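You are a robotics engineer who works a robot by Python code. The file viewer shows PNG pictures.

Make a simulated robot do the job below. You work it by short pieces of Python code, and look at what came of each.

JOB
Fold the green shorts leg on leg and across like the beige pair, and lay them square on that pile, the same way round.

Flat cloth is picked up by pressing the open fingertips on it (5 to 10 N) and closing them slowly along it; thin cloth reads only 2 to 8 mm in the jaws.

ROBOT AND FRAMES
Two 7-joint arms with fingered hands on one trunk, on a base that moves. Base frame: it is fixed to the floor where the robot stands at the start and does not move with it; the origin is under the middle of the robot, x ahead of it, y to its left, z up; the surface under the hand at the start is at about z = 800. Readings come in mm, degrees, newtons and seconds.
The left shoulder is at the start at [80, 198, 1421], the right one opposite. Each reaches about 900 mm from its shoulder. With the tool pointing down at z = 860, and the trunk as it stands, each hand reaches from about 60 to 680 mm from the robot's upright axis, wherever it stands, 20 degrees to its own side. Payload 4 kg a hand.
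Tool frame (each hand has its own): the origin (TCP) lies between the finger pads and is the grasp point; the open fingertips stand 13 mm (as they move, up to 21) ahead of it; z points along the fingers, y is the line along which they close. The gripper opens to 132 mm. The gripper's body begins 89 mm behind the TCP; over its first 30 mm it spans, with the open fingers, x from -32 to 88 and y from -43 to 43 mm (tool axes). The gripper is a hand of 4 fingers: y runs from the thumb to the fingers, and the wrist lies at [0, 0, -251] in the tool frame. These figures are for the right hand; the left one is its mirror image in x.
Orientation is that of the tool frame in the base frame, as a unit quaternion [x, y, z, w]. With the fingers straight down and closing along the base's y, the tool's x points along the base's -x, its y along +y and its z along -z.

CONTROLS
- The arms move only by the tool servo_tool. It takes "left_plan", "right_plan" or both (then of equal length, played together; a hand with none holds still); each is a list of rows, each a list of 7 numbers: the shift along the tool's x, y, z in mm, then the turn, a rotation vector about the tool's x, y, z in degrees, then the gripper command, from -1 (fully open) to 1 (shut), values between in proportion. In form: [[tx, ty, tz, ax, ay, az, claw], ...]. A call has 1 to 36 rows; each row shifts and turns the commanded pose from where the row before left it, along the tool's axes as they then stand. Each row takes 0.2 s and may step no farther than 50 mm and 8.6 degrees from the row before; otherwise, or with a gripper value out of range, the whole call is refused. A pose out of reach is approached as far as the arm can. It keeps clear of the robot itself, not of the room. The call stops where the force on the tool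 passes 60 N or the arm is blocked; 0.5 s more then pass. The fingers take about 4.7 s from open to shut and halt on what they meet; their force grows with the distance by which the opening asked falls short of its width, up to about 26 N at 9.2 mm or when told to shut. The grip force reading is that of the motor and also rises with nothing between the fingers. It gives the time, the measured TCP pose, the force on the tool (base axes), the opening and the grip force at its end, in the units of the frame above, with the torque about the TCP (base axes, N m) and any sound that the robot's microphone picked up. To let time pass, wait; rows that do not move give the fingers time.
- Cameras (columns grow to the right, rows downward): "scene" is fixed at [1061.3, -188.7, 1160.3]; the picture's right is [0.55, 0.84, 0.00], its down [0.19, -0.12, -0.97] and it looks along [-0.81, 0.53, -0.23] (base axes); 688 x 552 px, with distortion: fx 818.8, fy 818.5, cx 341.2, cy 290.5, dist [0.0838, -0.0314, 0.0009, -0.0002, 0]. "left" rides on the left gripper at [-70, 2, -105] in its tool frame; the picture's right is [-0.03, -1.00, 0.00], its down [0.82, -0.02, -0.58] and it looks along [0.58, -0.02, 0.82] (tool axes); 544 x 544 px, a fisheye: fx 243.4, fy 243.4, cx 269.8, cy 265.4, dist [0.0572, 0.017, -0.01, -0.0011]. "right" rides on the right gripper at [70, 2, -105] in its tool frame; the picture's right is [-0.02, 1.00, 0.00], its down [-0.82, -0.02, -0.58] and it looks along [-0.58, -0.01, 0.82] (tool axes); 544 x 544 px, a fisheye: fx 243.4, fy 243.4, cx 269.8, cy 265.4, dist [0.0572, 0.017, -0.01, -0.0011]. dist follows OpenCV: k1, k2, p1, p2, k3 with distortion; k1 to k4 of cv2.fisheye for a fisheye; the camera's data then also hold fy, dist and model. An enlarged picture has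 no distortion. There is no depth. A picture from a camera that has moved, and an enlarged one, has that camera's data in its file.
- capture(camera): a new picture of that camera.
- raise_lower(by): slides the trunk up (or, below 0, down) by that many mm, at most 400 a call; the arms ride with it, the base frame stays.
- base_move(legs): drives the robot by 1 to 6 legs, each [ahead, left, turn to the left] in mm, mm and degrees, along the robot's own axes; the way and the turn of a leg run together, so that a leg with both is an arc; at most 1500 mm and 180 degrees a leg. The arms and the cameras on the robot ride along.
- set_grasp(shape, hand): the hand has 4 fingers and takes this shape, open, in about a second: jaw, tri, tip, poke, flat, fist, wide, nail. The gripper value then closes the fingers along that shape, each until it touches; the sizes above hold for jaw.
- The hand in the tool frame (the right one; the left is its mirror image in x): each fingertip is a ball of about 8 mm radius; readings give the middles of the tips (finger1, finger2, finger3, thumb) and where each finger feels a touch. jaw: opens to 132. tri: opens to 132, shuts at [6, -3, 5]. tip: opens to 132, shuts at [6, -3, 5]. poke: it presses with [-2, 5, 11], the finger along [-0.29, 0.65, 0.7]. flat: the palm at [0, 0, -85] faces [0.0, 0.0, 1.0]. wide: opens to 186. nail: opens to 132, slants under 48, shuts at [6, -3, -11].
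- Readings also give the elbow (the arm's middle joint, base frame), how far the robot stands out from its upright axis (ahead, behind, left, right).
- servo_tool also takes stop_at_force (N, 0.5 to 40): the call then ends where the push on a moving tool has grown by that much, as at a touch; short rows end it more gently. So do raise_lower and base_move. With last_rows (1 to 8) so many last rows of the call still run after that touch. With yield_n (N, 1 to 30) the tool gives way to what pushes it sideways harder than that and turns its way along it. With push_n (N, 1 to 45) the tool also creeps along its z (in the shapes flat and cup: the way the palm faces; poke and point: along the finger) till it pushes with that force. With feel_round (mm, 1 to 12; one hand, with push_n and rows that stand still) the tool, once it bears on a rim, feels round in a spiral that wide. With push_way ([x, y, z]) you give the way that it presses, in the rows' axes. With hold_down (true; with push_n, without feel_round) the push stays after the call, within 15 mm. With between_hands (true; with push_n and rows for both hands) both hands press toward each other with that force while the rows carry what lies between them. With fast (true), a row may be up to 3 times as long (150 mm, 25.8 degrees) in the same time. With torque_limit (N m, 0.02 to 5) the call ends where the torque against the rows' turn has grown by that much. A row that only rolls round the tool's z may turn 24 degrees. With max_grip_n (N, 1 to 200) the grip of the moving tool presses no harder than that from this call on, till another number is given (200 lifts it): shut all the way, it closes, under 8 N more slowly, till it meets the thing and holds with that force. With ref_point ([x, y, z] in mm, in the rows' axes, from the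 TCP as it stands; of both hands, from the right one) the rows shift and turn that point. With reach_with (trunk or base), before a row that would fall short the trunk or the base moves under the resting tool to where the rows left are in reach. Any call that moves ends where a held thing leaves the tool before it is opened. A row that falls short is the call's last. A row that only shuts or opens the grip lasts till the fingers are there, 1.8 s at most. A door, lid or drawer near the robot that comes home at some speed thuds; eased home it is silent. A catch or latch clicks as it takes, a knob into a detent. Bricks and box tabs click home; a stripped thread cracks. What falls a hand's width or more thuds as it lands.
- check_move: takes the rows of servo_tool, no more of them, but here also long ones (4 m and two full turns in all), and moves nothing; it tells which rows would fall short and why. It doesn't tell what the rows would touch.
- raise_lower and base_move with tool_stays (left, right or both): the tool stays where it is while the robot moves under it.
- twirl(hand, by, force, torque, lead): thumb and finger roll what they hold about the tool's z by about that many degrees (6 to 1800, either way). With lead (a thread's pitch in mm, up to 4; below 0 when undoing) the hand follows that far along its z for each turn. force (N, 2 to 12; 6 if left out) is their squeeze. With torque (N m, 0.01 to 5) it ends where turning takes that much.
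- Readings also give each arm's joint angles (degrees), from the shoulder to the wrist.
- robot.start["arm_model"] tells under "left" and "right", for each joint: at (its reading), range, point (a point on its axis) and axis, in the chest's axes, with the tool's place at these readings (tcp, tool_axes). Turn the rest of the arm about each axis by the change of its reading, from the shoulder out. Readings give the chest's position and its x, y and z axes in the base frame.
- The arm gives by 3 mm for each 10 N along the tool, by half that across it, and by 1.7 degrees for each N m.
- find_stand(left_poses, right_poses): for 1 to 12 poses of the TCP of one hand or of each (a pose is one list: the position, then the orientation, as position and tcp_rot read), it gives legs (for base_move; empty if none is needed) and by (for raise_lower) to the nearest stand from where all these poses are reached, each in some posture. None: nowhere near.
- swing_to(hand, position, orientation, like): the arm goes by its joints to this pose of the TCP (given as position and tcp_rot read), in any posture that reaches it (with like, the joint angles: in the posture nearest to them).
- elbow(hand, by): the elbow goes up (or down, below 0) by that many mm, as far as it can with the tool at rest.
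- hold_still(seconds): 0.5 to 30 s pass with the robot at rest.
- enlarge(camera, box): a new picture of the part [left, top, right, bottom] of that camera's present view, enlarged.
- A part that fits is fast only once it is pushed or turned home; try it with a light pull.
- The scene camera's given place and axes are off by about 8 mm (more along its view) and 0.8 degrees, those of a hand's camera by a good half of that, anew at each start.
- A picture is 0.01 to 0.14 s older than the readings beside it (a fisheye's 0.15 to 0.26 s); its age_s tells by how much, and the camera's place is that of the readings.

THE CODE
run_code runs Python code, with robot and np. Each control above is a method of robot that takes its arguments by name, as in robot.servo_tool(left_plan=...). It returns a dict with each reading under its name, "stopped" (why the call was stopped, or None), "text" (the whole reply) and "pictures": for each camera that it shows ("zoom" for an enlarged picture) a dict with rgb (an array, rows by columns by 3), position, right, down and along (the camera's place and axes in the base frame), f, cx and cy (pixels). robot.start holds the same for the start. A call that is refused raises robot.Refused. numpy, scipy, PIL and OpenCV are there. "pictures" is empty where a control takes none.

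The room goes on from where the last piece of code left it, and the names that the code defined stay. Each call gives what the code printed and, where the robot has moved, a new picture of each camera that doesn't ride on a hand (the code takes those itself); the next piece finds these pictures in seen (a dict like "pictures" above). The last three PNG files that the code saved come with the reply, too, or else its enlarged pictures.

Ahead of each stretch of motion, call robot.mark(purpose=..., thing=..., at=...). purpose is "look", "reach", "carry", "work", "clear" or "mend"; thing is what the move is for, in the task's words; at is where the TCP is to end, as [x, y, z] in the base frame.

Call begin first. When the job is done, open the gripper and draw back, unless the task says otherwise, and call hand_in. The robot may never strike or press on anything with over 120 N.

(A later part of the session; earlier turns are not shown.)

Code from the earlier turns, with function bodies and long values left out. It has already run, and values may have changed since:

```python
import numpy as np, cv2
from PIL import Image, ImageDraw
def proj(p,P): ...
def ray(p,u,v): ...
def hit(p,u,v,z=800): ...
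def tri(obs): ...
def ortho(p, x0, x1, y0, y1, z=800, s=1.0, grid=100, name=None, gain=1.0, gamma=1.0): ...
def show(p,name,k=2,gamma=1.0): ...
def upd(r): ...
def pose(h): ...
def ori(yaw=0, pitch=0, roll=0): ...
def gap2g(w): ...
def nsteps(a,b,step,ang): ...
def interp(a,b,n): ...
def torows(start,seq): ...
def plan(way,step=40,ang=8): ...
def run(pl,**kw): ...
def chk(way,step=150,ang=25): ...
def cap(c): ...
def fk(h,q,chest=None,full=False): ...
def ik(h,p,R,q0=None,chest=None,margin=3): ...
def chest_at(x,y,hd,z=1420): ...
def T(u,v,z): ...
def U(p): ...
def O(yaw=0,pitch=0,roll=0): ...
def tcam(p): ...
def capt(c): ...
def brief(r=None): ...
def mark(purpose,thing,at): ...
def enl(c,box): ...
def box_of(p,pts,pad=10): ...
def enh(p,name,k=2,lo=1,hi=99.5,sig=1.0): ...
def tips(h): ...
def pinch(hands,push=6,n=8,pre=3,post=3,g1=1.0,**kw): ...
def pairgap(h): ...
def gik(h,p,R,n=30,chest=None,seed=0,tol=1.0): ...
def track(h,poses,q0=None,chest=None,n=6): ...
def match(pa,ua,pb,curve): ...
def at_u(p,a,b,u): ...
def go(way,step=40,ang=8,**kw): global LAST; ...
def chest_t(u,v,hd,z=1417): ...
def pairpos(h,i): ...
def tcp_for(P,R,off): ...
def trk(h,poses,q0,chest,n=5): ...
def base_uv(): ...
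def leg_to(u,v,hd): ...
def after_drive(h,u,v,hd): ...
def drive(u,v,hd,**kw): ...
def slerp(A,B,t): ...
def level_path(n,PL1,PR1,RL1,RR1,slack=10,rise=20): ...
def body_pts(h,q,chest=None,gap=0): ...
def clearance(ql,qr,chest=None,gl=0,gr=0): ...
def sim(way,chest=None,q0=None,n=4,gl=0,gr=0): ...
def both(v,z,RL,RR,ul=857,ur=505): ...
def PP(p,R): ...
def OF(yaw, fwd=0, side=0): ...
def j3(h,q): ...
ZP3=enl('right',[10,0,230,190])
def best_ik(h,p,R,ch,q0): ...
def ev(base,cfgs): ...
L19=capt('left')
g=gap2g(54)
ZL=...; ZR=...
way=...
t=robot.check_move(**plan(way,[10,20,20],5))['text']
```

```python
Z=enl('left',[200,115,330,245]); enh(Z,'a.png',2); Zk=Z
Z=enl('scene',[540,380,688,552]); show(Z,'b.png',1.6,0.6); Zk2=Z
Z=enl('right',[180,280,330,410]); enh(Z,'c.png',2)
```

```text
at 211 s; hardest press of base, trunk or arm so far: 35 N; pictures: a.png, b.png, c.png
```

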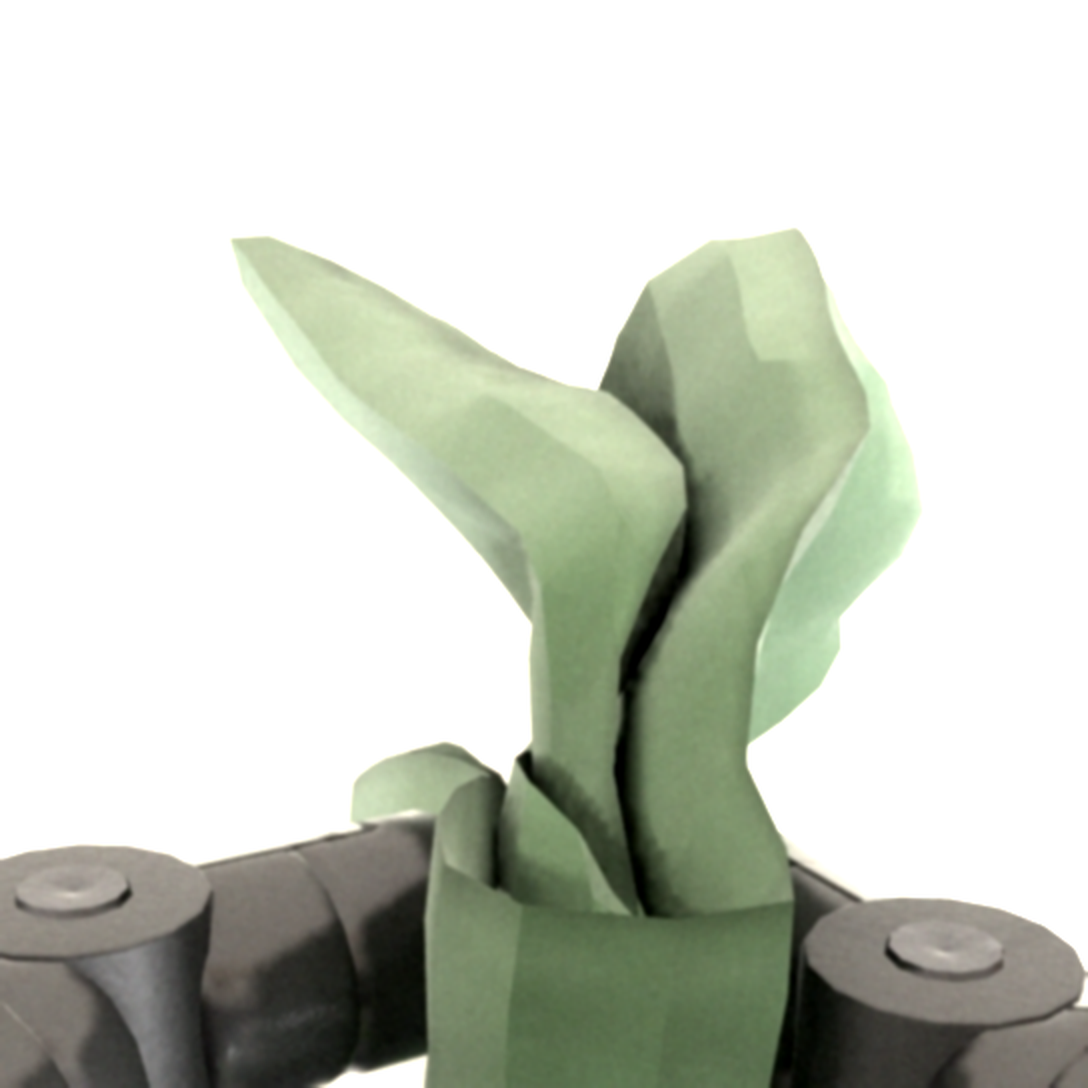

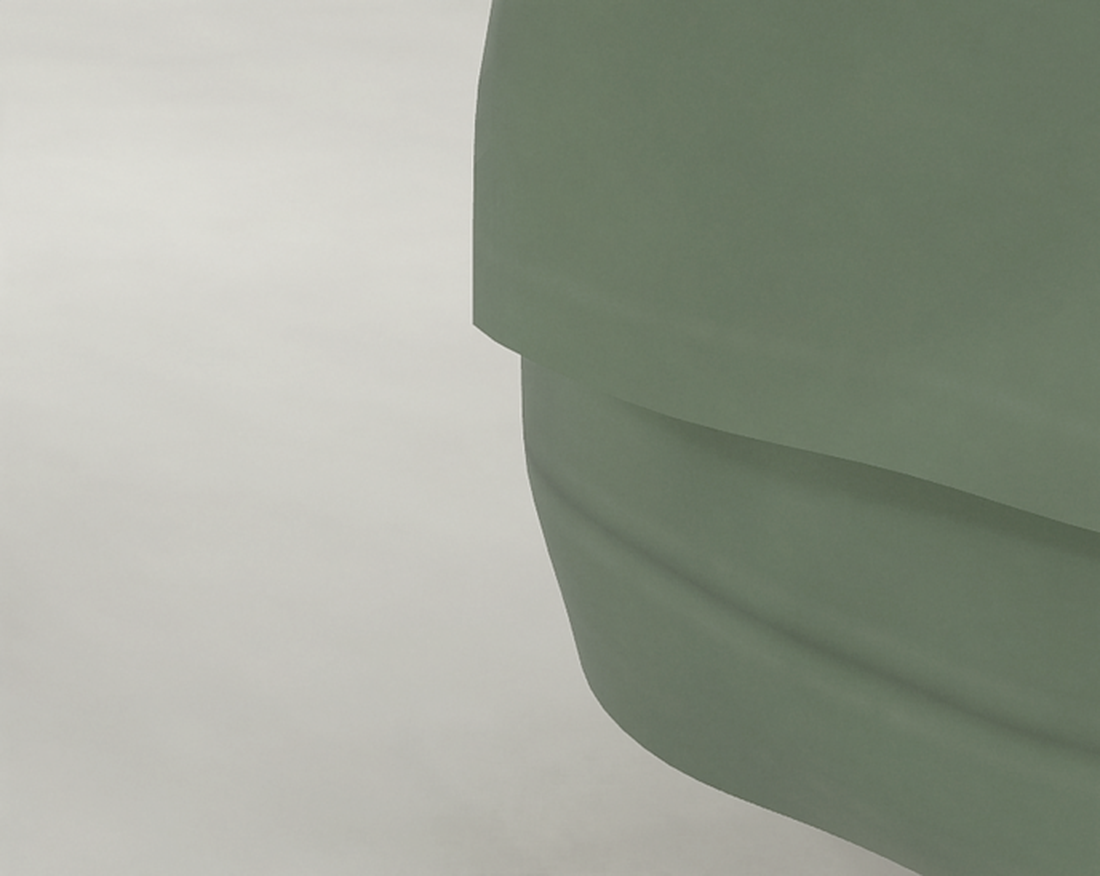

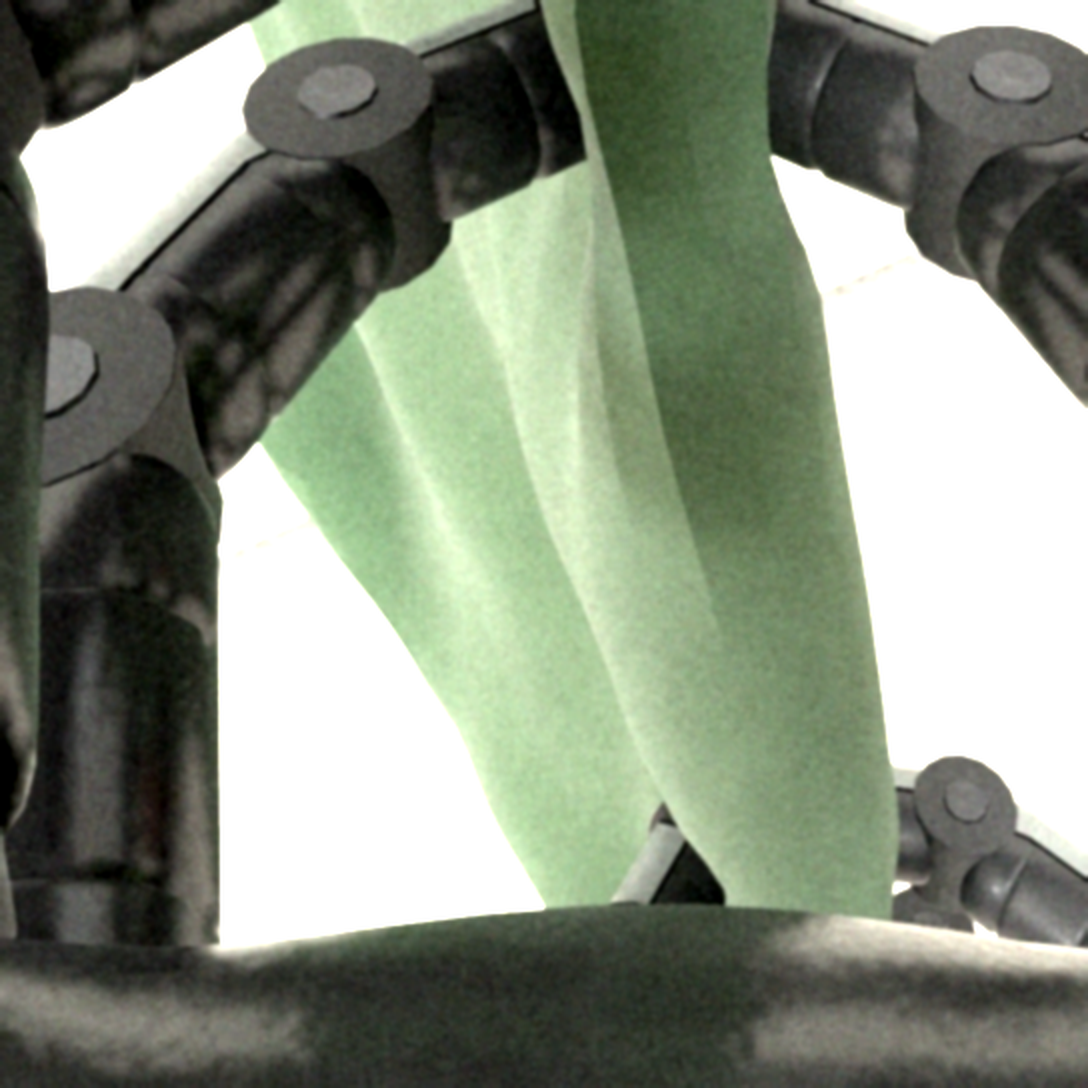

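```python
for q in [(235,240),(795,232),(915,510),(835,620)]:
    print(q,[hit(Zk,q[0]/2,q[1]/2,z).round() for z in (915,960,1010)])
S=capt('scene')
for bu,bv in [(175,110),(160,90),(200,200),(175,60)]:
    d=np.array([bu-325,bv-261,0])
    print(bu,bv,proj(S,np.array([[965,150,915],[965,150,1070],[680,160,830]])+d).round())
```

```text
(235, 240) [array([964., 202., 915.]), array([965., 194., 960.]), array([ 966.,  184., 1010.])]
(795, 232) [array([954., 128., 915.]), array([956., 132., 960.]), array([ 959.,  136., 1010.])]
(915, 510) [array([916., 114., 915.]), array([925., 120., 960.]), array([ 935.,  127., 1010.])]
(835, 620) [array([903., 126., 915.]), array([914., 130., 960.]), array([ 926.,  135., 1010.])]
175 110 [[635. 541.]
 [656. 274.]
 [302. 504.]]
160 90 [[593. 544.]
 [611. 276.]
 [272. 507.]]
200 200 [[738. 502.]
 [765. 257.]
 [394. 478.]]
175 60 [[593. 576.]
 [612. 289.]
 [256. 526.]]
at 211 s; hardest press of base, trunk or arm so far: 35 N; pictures: none, as the robot has not moved
```

```python
mark('carry','green shorts',after_drive('left',160,115,-28))
r=drive(160,115,-28); print(pairgap('left'),pairgap('right'))
r=upd(robot.hold_still(seconds=2))
Zs2=enl('scene',[480,300,688,552]); enh(Zs2,'a.png',1.8)
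Z=enl('left',[200,115,330,245]); enh(Z,'b.png',2); Zk=Z
```

```text
left uvz [ 740.3   16.2 1076.8] z [ 0.05  0.   -1.  ] y [0.17 0.98 0.01] F [-0.5 -0.7 -0.6] gap 16.3 gf 26.5 q [  -3.    3.   91.   21.   58. -147.  169.] elb [ 475.  167. 1234.]
right uvz [ 544.7   16.9 1076. ] z [ 0.04  0.44 -0.9 ] y [0.05 0.9  0.44] F [ 0.7  1.1 -1.7] gap 14.5 gf 26.0 q [-28. -17.  83.  59. 134. 165.  34.] elb [ 261.  -92. 1158.]
t 213.0 base uv [162. 121.] hd -27.8 chest z 1354.0
[20.2 19.7] [20.2 19.9]
at 216 s; hardest press of base, trunk or arm so far: 35 N; pictures: scene, a.png, b.png
```

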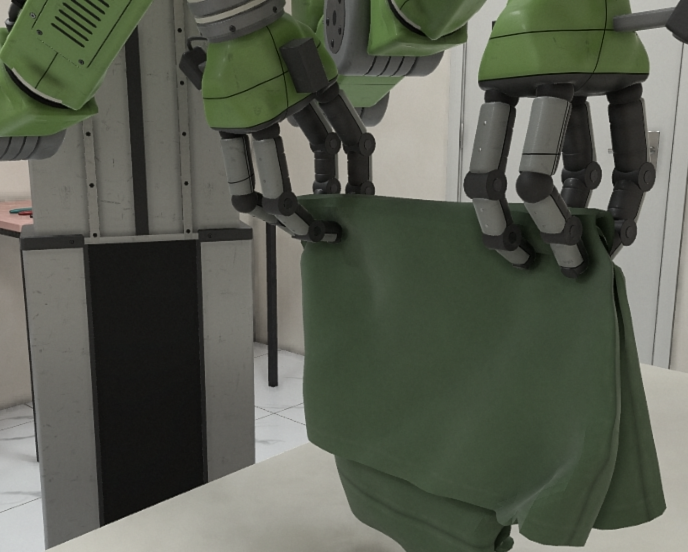

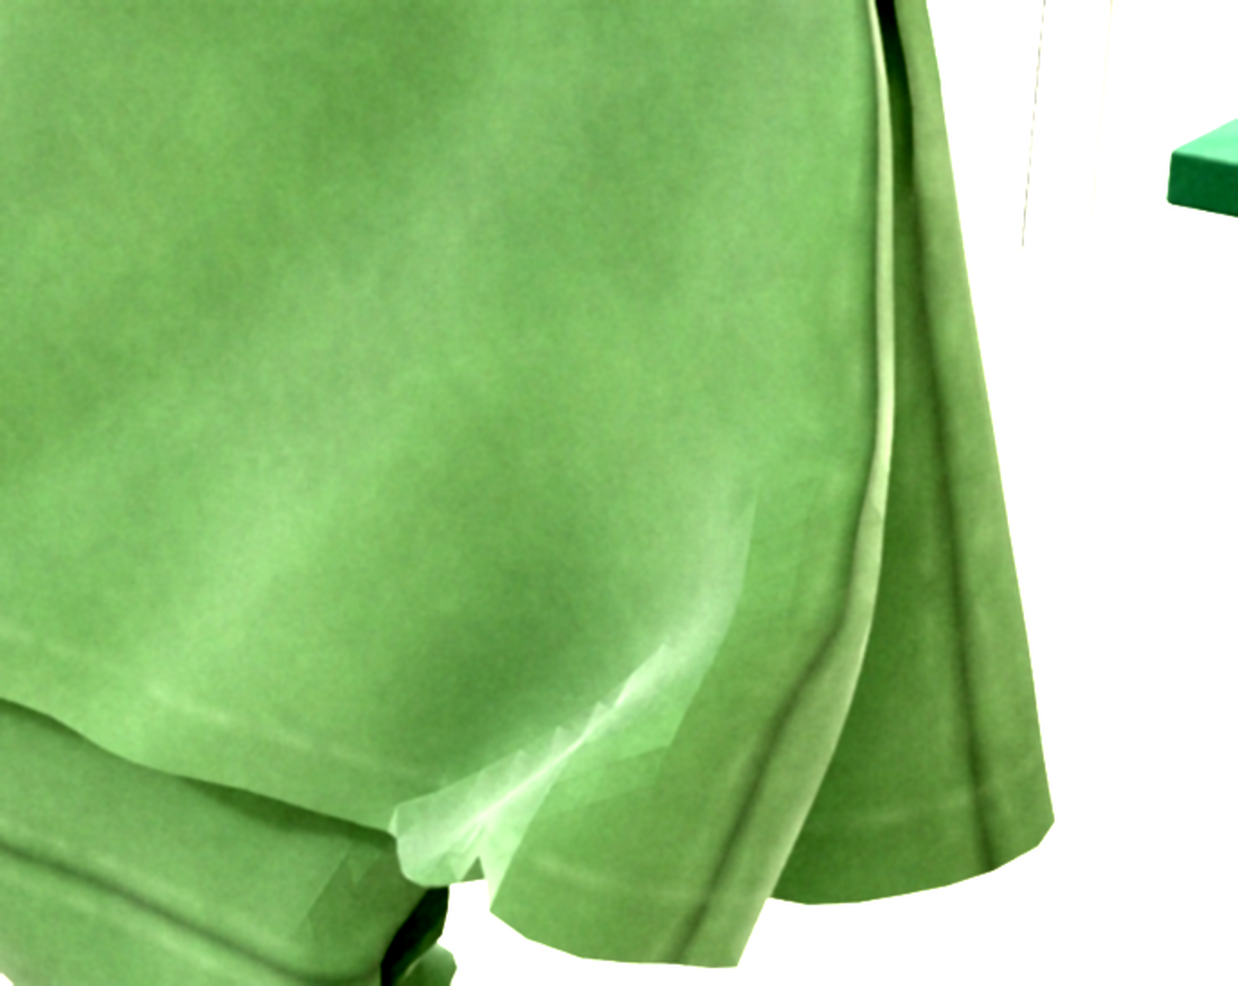

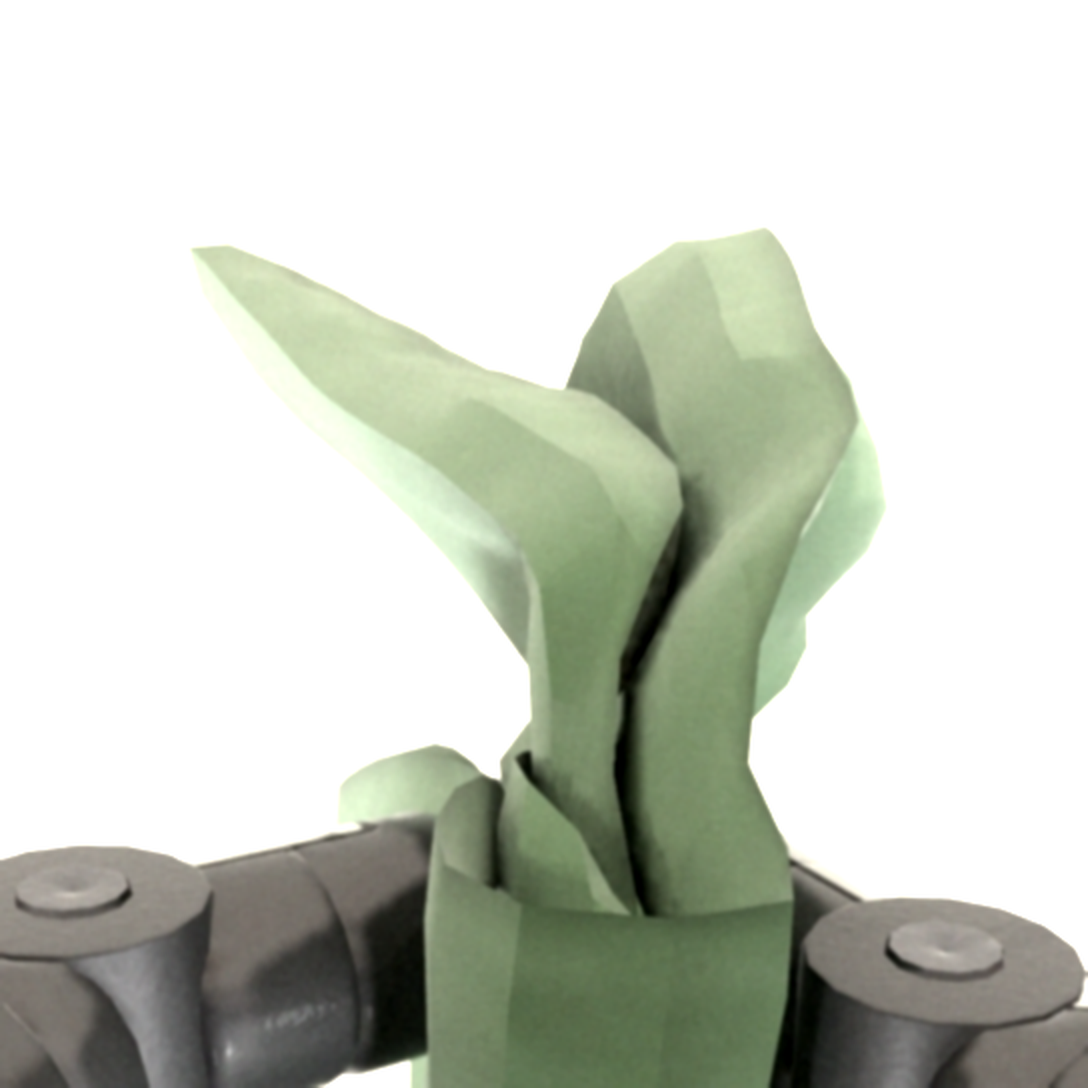

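```python
Zs3=enl('scene',[470,470,590,552]); enh(Zs3,'a.png',1.8,sig=0.7)
Zs4=enl('scene',[290,180,688,552]); enh(Zs4,'b.png',1.8,sig=0.7)
```

```text
at 216 s; hardest press of base, trunk or arm so far: 35 N; pictures: a.png, b.png
```

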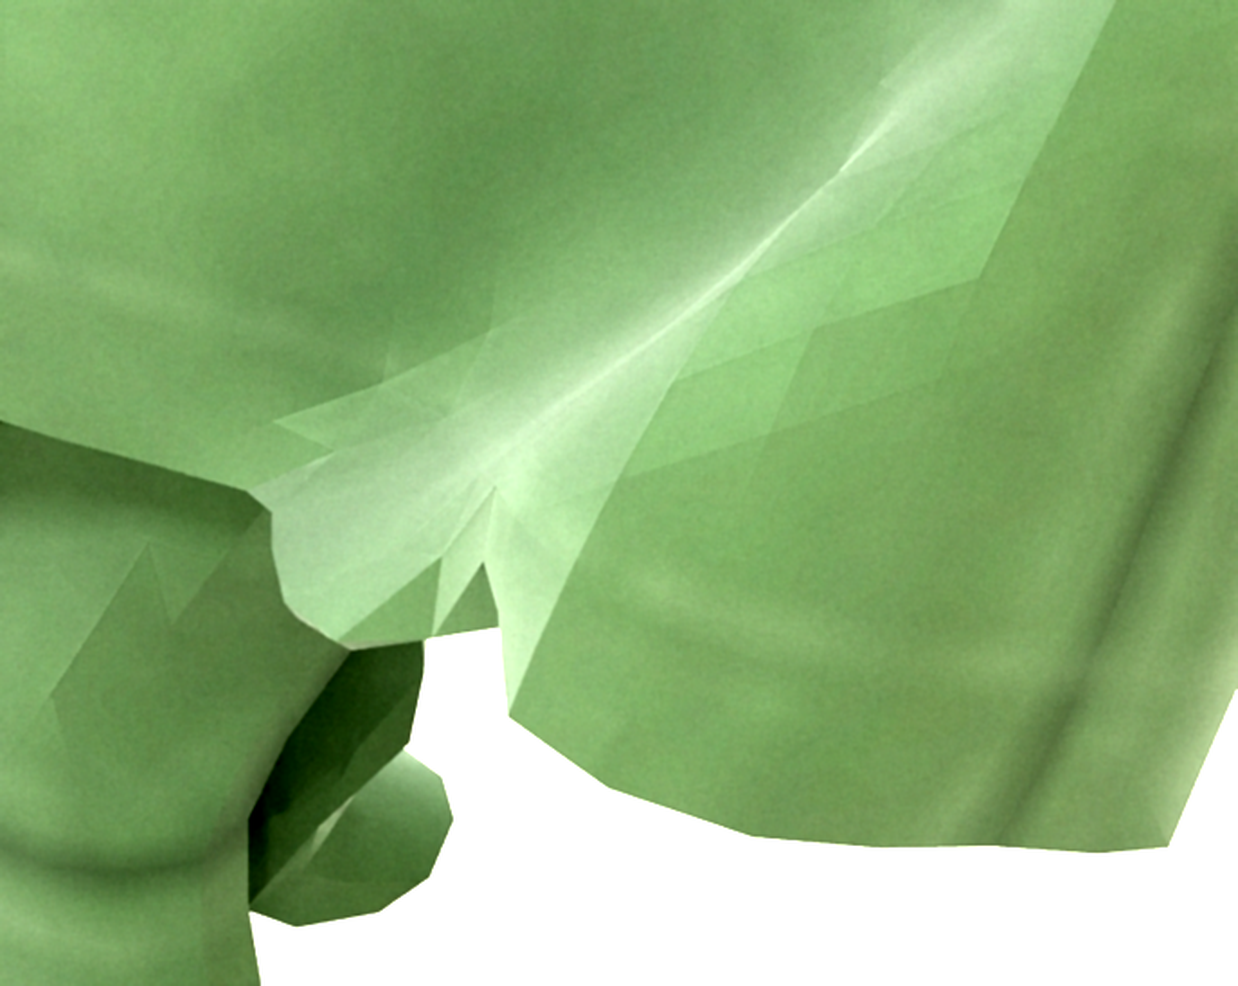

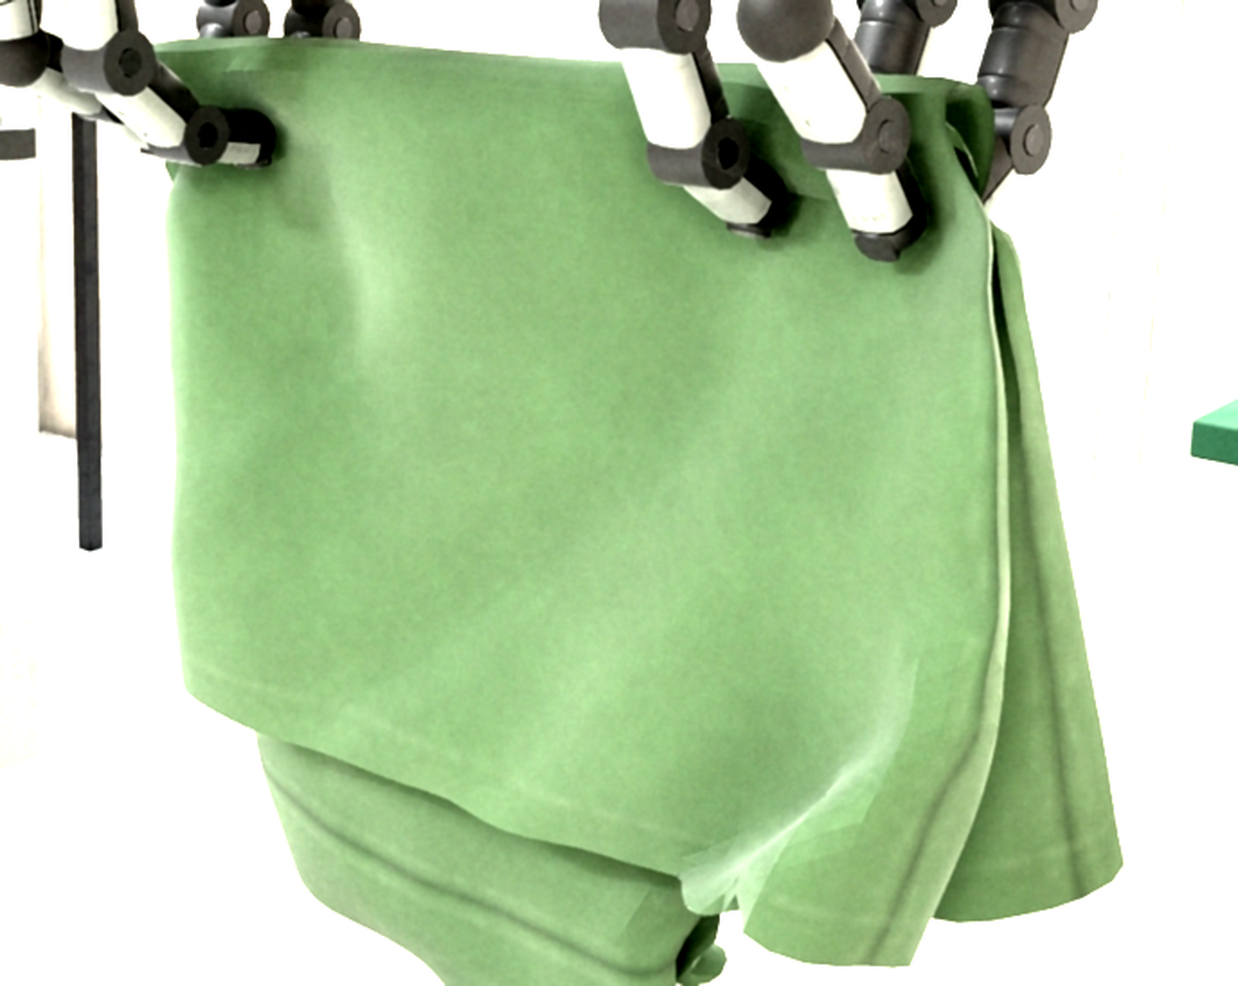

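```python
import inspect
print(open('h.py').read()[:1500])
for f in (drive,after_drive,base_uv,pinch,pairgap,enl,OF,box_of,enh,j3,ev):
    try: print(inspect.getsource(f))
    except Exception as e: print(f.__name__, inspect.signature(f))
brief()
p=capt('scene'); show(p,'s.png',k=1.6)
b=box_of(p,[(540,-80,800),(780,120,1120),(540,120,800),(780,-80,1120),(500,0,800)]) if False else None
```

```text
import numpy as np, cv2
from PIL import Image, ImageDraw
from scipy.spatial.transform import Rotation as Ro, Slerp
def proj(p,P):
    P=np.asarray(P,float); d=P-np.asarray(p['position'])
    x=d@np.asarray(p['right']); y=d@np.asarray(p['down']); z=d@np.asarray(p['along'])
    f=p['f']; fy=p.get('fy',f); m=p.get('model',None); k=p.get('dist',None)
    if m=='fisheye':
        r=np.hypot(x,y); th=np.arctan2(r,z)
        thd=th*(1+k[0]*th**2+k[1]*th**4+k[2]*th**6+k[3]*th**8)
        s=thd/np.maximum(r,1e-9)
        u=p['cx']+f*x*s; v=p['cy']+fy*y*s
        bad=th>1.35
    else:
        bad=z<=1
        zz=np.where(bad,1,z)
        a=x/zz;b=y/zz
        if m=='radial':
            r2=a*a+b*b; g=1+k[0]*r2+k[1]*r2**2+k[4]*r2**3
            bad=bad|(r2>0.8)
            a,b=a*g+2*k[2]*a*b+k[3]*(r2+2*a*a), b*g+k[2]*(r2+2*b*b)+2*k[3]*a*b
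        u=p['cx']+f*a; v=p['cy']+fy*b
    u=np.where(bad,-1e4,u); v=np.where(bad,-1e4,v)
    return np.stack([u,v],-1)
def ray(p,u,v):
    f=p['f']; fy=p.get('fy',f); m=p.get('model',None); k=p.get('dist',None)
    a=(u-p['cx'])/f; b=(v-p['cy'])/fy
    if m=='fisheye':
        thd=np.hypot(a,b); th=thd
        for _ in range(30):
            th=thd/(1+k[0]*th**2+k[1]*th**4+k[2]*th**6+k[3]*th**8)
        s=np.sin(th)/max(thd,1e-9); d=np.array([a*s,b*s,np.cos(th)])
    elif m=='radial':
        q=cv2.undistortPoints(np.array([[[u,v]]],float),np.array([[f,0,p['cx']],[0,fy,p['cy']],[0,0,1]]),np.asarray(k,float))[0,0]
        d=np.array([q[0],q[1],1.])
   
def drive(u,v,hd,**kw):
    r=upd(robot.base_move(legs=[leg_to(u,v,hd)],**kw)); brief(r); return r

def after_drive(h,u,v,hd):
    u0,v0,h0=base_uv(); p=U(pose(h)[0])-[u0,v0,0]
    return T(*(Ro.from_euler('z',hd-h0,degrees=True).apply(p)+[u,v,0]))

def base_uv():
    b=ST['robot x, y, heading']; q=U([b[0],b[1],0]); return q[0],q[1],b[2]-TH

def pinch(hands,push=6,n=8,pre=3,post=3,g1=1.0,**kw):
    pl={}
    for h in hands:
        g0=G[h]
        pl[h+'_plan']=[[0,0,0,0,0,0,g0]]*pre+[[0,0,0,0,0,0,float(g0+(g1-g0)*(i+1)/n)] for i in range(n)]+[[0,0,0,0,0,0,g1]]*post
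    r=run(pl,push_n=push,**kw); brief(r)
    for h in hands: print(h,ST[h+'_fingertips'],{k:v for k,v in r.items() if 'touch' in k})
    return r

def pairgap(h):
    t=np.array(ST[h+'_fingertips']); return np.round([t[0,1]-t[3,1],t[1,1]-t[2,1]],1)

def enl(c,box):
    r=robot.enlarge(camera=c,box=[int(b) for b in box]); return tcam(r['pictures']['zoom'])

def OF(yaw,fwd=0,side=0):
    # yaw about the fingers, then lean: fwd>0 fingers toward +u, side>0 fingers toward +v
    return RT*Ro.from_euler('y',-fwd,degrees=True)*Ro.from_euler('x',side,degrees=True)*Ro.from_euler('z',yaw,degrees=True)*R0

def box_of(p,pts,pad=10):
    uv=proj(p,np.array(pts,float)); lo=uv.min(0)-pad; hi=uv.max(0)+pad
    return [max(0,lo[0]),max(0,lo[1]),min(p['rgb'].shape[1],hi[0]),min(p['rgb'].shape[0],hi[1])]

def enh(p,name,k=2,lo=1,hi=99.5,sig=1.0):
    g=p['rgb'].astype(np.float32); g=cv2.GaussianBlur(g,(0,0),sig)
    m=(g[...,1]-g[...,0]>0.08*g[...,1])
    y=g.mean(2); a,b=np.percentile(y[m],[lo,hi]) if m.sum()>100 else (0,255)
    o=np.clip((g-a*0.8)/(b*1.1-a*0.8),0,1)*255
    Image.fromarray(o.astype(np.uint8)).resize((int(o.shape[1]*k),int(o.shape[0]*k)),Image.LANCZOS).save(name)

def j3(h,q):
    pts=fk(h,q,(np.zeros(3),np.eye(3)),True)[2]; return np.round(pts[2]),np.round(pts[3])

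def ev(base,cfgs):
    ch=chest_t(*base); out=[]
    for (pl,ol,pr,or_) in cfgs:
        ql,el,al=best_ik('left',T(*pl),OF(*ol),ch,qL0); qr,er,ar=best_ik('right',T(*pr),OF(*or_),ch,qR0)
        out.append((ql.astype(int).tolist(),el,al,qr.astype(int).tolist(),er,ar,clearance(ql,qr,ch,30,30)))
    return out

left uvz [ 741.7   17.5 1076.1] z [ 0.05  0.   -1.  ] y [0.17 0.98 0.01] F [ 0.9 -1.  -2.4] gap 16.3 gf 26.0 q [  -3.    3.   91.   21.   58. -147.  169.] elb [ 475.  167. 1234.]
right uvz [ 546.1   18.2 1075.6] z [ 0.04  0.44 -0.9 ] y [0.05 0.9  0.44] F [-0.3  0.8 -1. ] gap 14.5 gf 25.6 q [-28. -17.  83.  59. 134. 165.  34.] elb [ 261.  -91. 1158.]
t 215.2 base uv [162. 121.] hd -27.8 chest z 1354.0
at 216 s; hardest press of base, trunk or arm so far: 35 N; pictures: s.png
```

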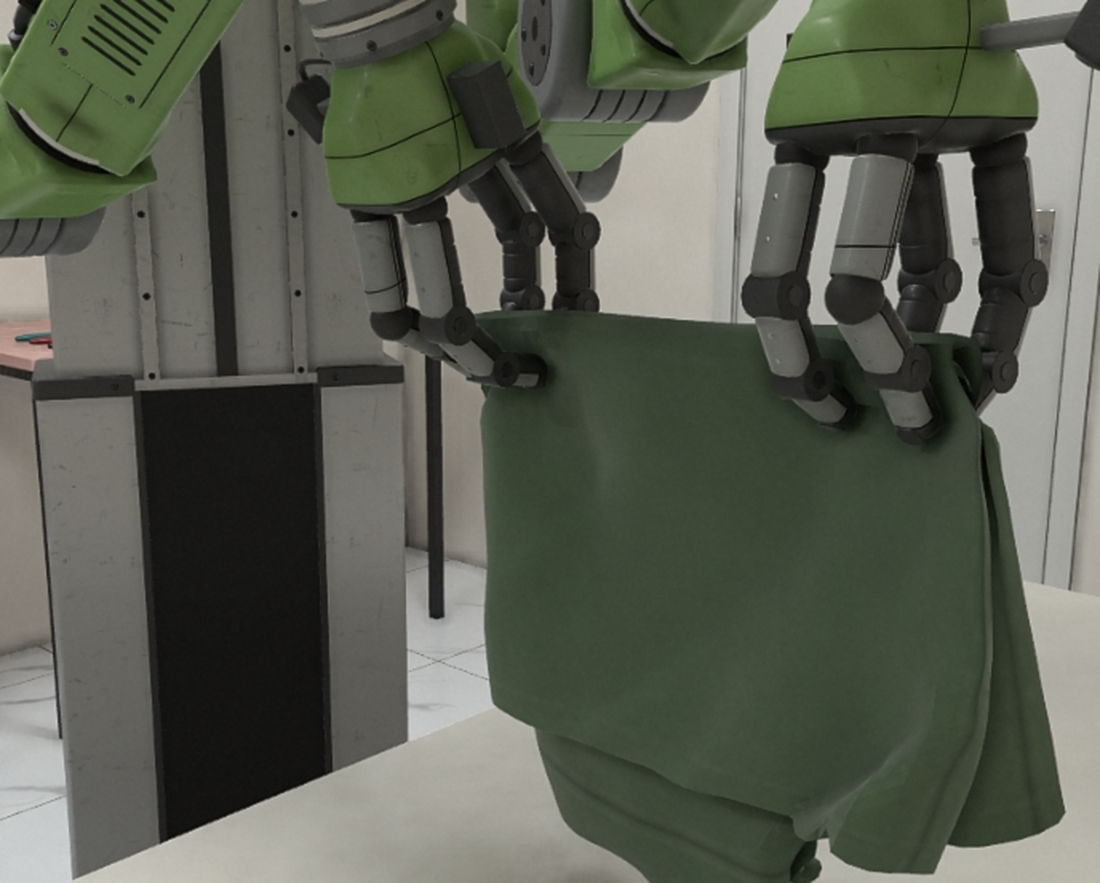

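```python
z=enl('scene',[440,420,688,552]); enh(z,'a.png',k=1.6,sig=1.5); print(z['rgb'].shape)
pl=capt('left'); show(pl,'b.png',k=1.6,gamma=0.8)
pr=capt('right'); show(pr,'c.png',k=1.6,gamma=0.8)
```

```text
(548, 688, 3)
at 216 s; hardest press of base, trunk or arm so far: 35 N; pictures: a.png, b.png, c.png
```

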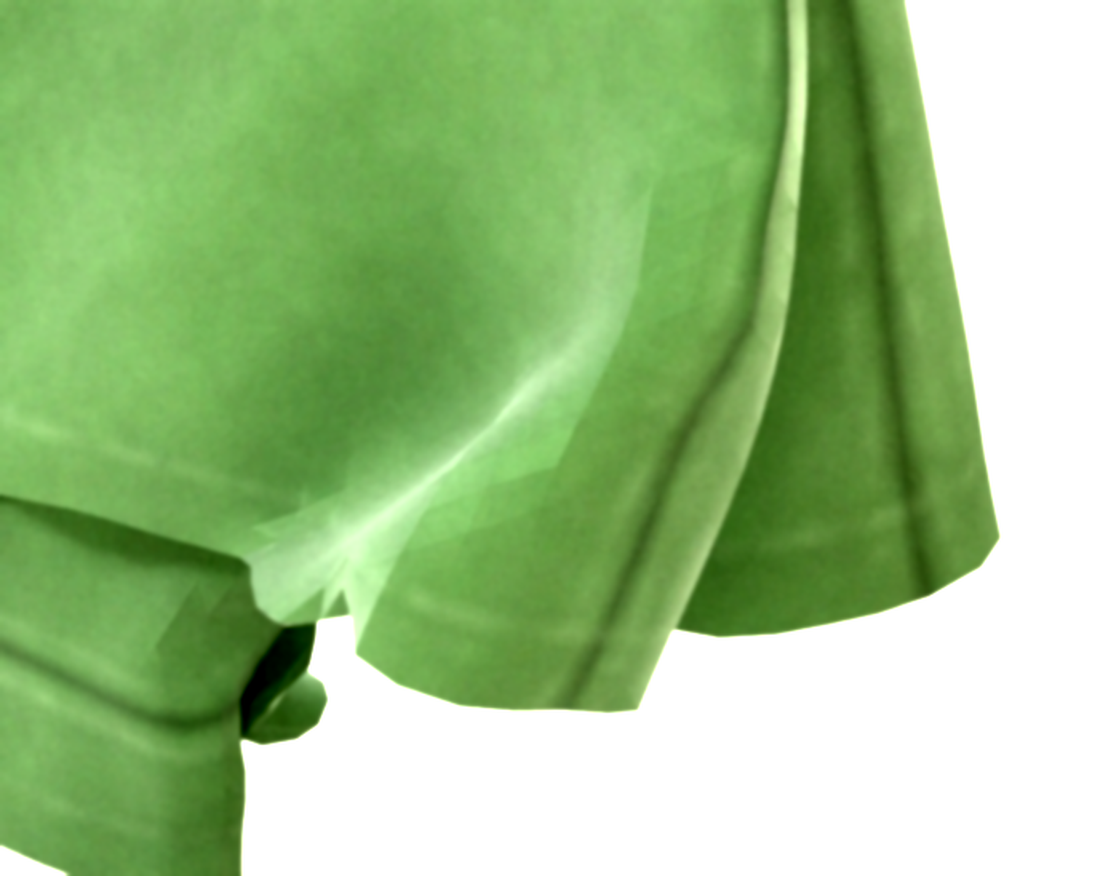

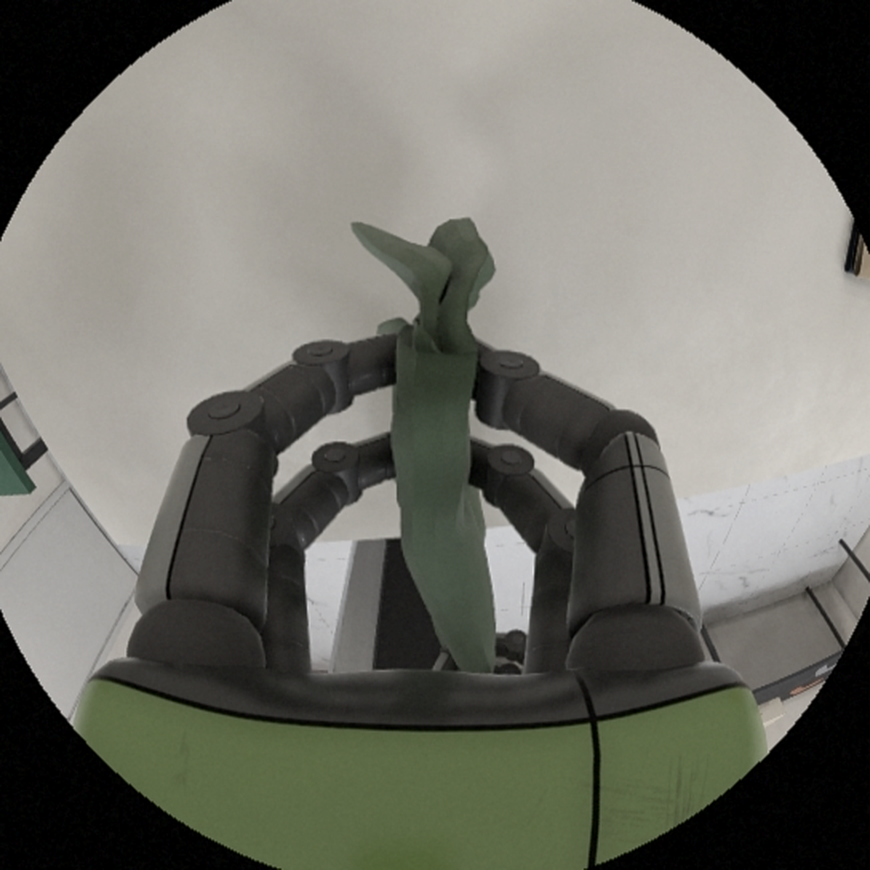

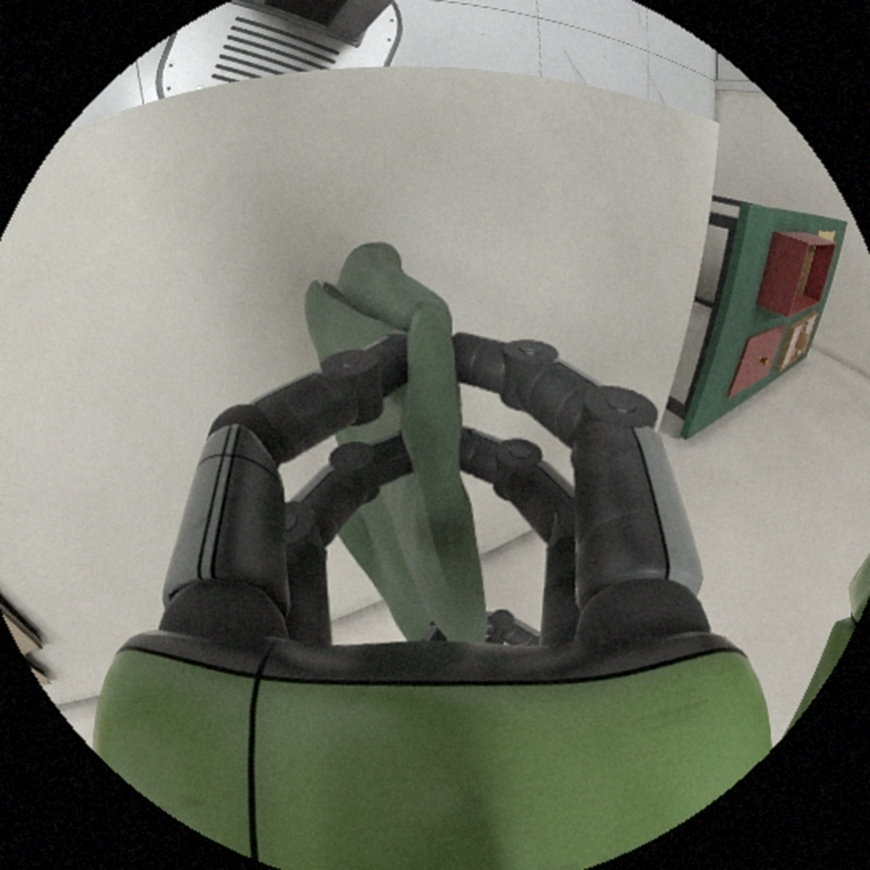

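```python
zl=enl('left',[200,110,340,250]); enh(zl,'b.png',k=1.5,sig=2); print(zl['rgb'].shape)
print('outer',tri([(z,638/1.6,710/1.6),(pl,452/1.6,218/1.6)]))
print('outer b',tri([(z,638/1.6,710/1.6),(pl,468/1.6,220/1.6)]))
print('inner',tri([(z,998/1.6,537/1.6),(pl,352/1.6,224/1.6)]))
print('notch',tri([(z,345/1.6,600/1.6),(pl,494/1.6,268/1.6)]))
for nm,(a,b) in dict(inseam=(492,703),foldfar=(980,345),outer=(938,872),notch=(828,842)).items():
    d=ray(p,a/1.6,b/1.6);o=p['position']
    print(nm,[np.round(o+d*(v-o[1])/d[1]) for v in (15,0,-15)])
```

```text
(544, 544, 3)
outer (array([788.43307702,  -2.6694055 , 900.8614248 ]), [2.2, 2.2])
outer b (array([789.0283946 , -11.67468276, 905.77904044]), [1.1, 1.1])
inner (array([801.36034426,  67.45649004, 905.13304869]), [3.4, 3.4])
notch (array([754.05347071, -25.30161408, 913.60348123]), [0.0, 0.0])
inseam [array([531.,  15., 886.]), array([547.,  -0., 896.]), array([562., -15., 905.])]
foldfar [array([ 781.,   15., 1096.]), array([ 788.,    0., 1099.]), array([ 795.,  -15., 1101.])]
outer [array([779.,  15., 891.]), array([786.,   0., 900.]), array([793., -15., 909.])]
notch [array([731.,  15., 885.]), array([740.,   0., 894.]), array([748., -15., 903.])]
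at 216 s; hardest press of base, trunk or arm so far: 35 N; pictures: b.png
```

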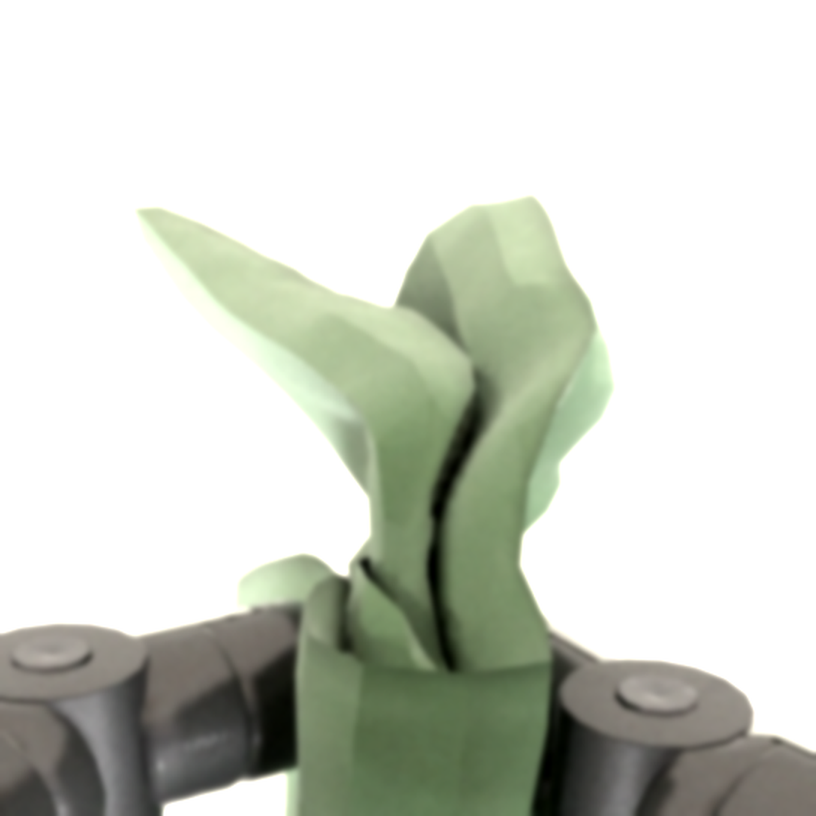

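```python
C=np.array(p['position']); print(C)
cands=[]
for k,v in list(globals().items()):
    if isinstance(v,dict) and 'rgb' in v and 'position' in v and v.get('model')=='fisheye':
        for fr,CC in (('t',C),('b',T(*C))):
            uv=proj(v,CC)
            if np.hypot(uv[0]-270,uv[1]-265)<300 and 0<uv[0]<544 and 0<uv[1]<544: cands.append((k,fr,np.round(uv),np.round(v['position'])))
for c in cands: print(c)
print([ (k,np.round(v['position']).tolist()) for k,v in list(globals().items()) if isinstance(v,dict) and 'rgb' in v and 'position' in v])
```

```text
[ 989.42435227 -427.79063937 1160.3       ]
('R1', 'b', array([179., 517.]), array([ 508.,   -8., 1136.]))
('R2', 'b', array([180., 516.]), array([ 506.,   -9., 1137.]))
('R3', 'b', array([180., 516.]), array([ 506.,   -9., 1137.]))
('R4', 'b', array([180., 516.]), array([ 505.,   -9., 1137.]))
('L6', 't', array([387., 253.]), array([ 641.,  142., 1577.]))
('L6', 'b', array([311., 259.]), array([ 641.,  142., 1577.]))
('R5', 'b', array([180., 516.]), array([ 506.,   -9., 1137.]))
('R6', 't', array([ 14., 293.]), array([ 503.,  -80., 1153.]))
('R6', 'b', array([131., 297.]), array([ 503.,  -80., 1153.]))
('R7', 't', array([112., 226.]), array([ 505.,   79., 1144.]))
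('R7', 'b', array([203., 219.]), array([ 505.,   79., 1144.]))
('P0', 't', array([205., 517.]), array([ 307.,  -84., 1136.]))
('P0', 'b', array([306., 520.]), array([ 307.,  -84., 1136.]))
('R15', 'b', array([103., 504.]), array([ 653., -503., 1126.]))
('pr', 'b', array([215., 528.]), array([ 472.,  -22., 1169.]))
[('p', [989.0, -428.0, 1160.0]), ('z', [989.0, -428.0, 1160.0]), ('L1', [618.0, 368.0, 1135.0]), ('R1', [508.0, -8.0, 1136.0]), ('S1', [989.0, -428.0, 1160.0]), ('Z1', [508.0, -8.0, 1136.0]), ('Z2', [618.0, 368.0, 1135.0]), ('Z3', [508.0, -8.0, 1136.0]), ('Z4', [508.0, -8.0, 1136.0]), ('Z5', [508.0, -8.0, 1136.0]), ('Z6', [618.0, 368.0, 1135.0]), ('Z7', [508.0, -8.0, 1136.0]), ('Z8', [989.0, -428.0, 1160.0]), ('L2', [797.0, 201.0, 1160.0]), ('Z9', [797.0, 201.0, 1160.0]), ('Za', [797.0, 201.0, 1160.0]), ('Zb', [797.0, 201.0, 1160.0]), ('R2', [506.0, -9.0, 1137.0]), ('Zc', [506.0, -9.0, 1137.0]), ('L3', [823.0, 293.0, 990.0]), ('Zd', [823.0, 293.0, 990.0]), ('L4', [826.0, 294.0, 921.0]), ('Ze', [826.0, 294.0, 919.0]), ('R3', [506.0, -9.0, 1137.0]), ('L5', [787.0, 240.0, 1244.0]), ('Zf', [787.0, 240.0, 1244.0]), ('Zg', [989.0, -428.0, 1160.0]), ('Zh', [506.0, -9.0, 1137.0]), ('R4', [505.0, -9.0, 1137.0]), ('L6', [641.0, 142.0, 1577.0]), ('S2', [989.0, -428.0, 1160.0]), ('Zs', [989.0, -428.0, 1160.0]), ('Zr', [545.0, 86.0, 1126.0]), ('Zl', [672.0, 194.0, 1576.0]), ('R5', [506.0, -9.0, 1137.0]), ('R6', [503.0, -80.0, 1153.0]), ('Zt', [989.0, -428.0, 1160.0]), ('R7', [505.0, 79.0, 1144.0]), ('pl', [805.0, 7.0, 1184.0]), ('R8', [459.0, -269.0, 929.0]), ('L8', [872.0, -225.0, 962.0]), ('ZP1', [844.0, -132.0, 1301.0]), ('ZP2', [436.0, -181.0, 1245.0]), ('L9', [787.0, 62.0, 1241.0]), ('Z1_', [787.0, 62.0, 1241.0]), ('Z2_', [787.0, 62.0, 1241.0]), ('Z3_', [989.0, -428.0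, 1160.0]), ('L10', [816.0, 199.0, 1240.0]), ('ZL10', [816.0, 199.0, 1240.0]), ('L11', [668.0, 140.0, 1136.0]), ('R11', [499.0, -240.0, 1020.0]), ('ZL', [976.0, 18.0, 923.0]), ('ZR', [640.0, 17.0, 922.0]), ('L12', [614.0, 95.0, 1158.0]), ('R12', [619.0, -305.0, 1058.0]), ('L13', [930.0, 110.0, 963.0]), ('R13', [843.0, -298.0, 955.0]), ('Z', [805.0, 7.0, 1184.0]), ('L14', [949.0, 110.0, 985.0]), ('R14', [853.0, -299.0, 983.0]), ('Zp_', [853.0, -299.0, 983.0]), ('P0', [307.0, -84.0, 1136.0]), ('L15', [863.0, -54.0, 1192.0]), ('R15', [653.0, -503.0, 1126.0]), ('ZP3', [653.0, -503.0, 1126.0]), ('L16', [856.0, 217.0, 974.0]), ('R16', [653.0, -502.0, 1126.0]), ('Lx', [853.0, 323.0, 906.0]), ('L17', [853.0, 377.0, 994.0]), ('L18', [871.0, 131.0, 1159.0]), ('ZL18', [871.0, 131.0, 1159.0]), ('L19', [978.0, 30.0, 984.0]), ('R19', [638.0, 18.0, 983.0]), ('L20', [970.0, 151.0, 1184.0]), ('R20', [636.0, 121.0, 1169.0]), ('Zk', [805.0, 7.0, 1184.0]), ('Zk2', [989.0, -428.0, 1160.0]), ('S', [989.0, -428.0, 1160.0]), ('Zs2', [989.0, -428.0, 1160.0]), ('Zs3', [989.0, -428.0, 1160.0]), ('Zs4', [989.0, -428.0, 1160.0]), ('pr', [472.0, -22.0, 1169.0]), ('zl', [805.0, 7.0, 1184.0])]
at 216 s; hardest press of base, trunk or arm so far: 35 N; pictures: none, as the robot has not moved
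```

```python
ims=[]
for nm,CC in (('L6',T(*C)),('R7',T(*C))):
    v=globals()[nm]; I=Image.fromarray(v['rgb']).resize((816,816),Image.LANCZOS); D=ImageDraw.Draw(I)
    uv=proj(v,CC)*1.5; D.ellipse([uv[0]-20,uv[1]-20,uv[0]+20,uv[1]+20],outline=(255,0,0))
    uv=proj(v,C)*1.5; D.ellipse([uv[0]-20,uv[1]-20,uv[0]+20,uv[1]+20],outline=(0,0,255))
    ims.append(np.array(I))
Image.fromarray(np.hstack(ims)).save('a.png')
ortho(ZP3,640,1080,-880,-460,z=826,s=2,grid=50,name='b.png')
```

```text
at 216 s; hardest press of base, trunk or arm so far: 35 N; pictures: a.png, b.png
```

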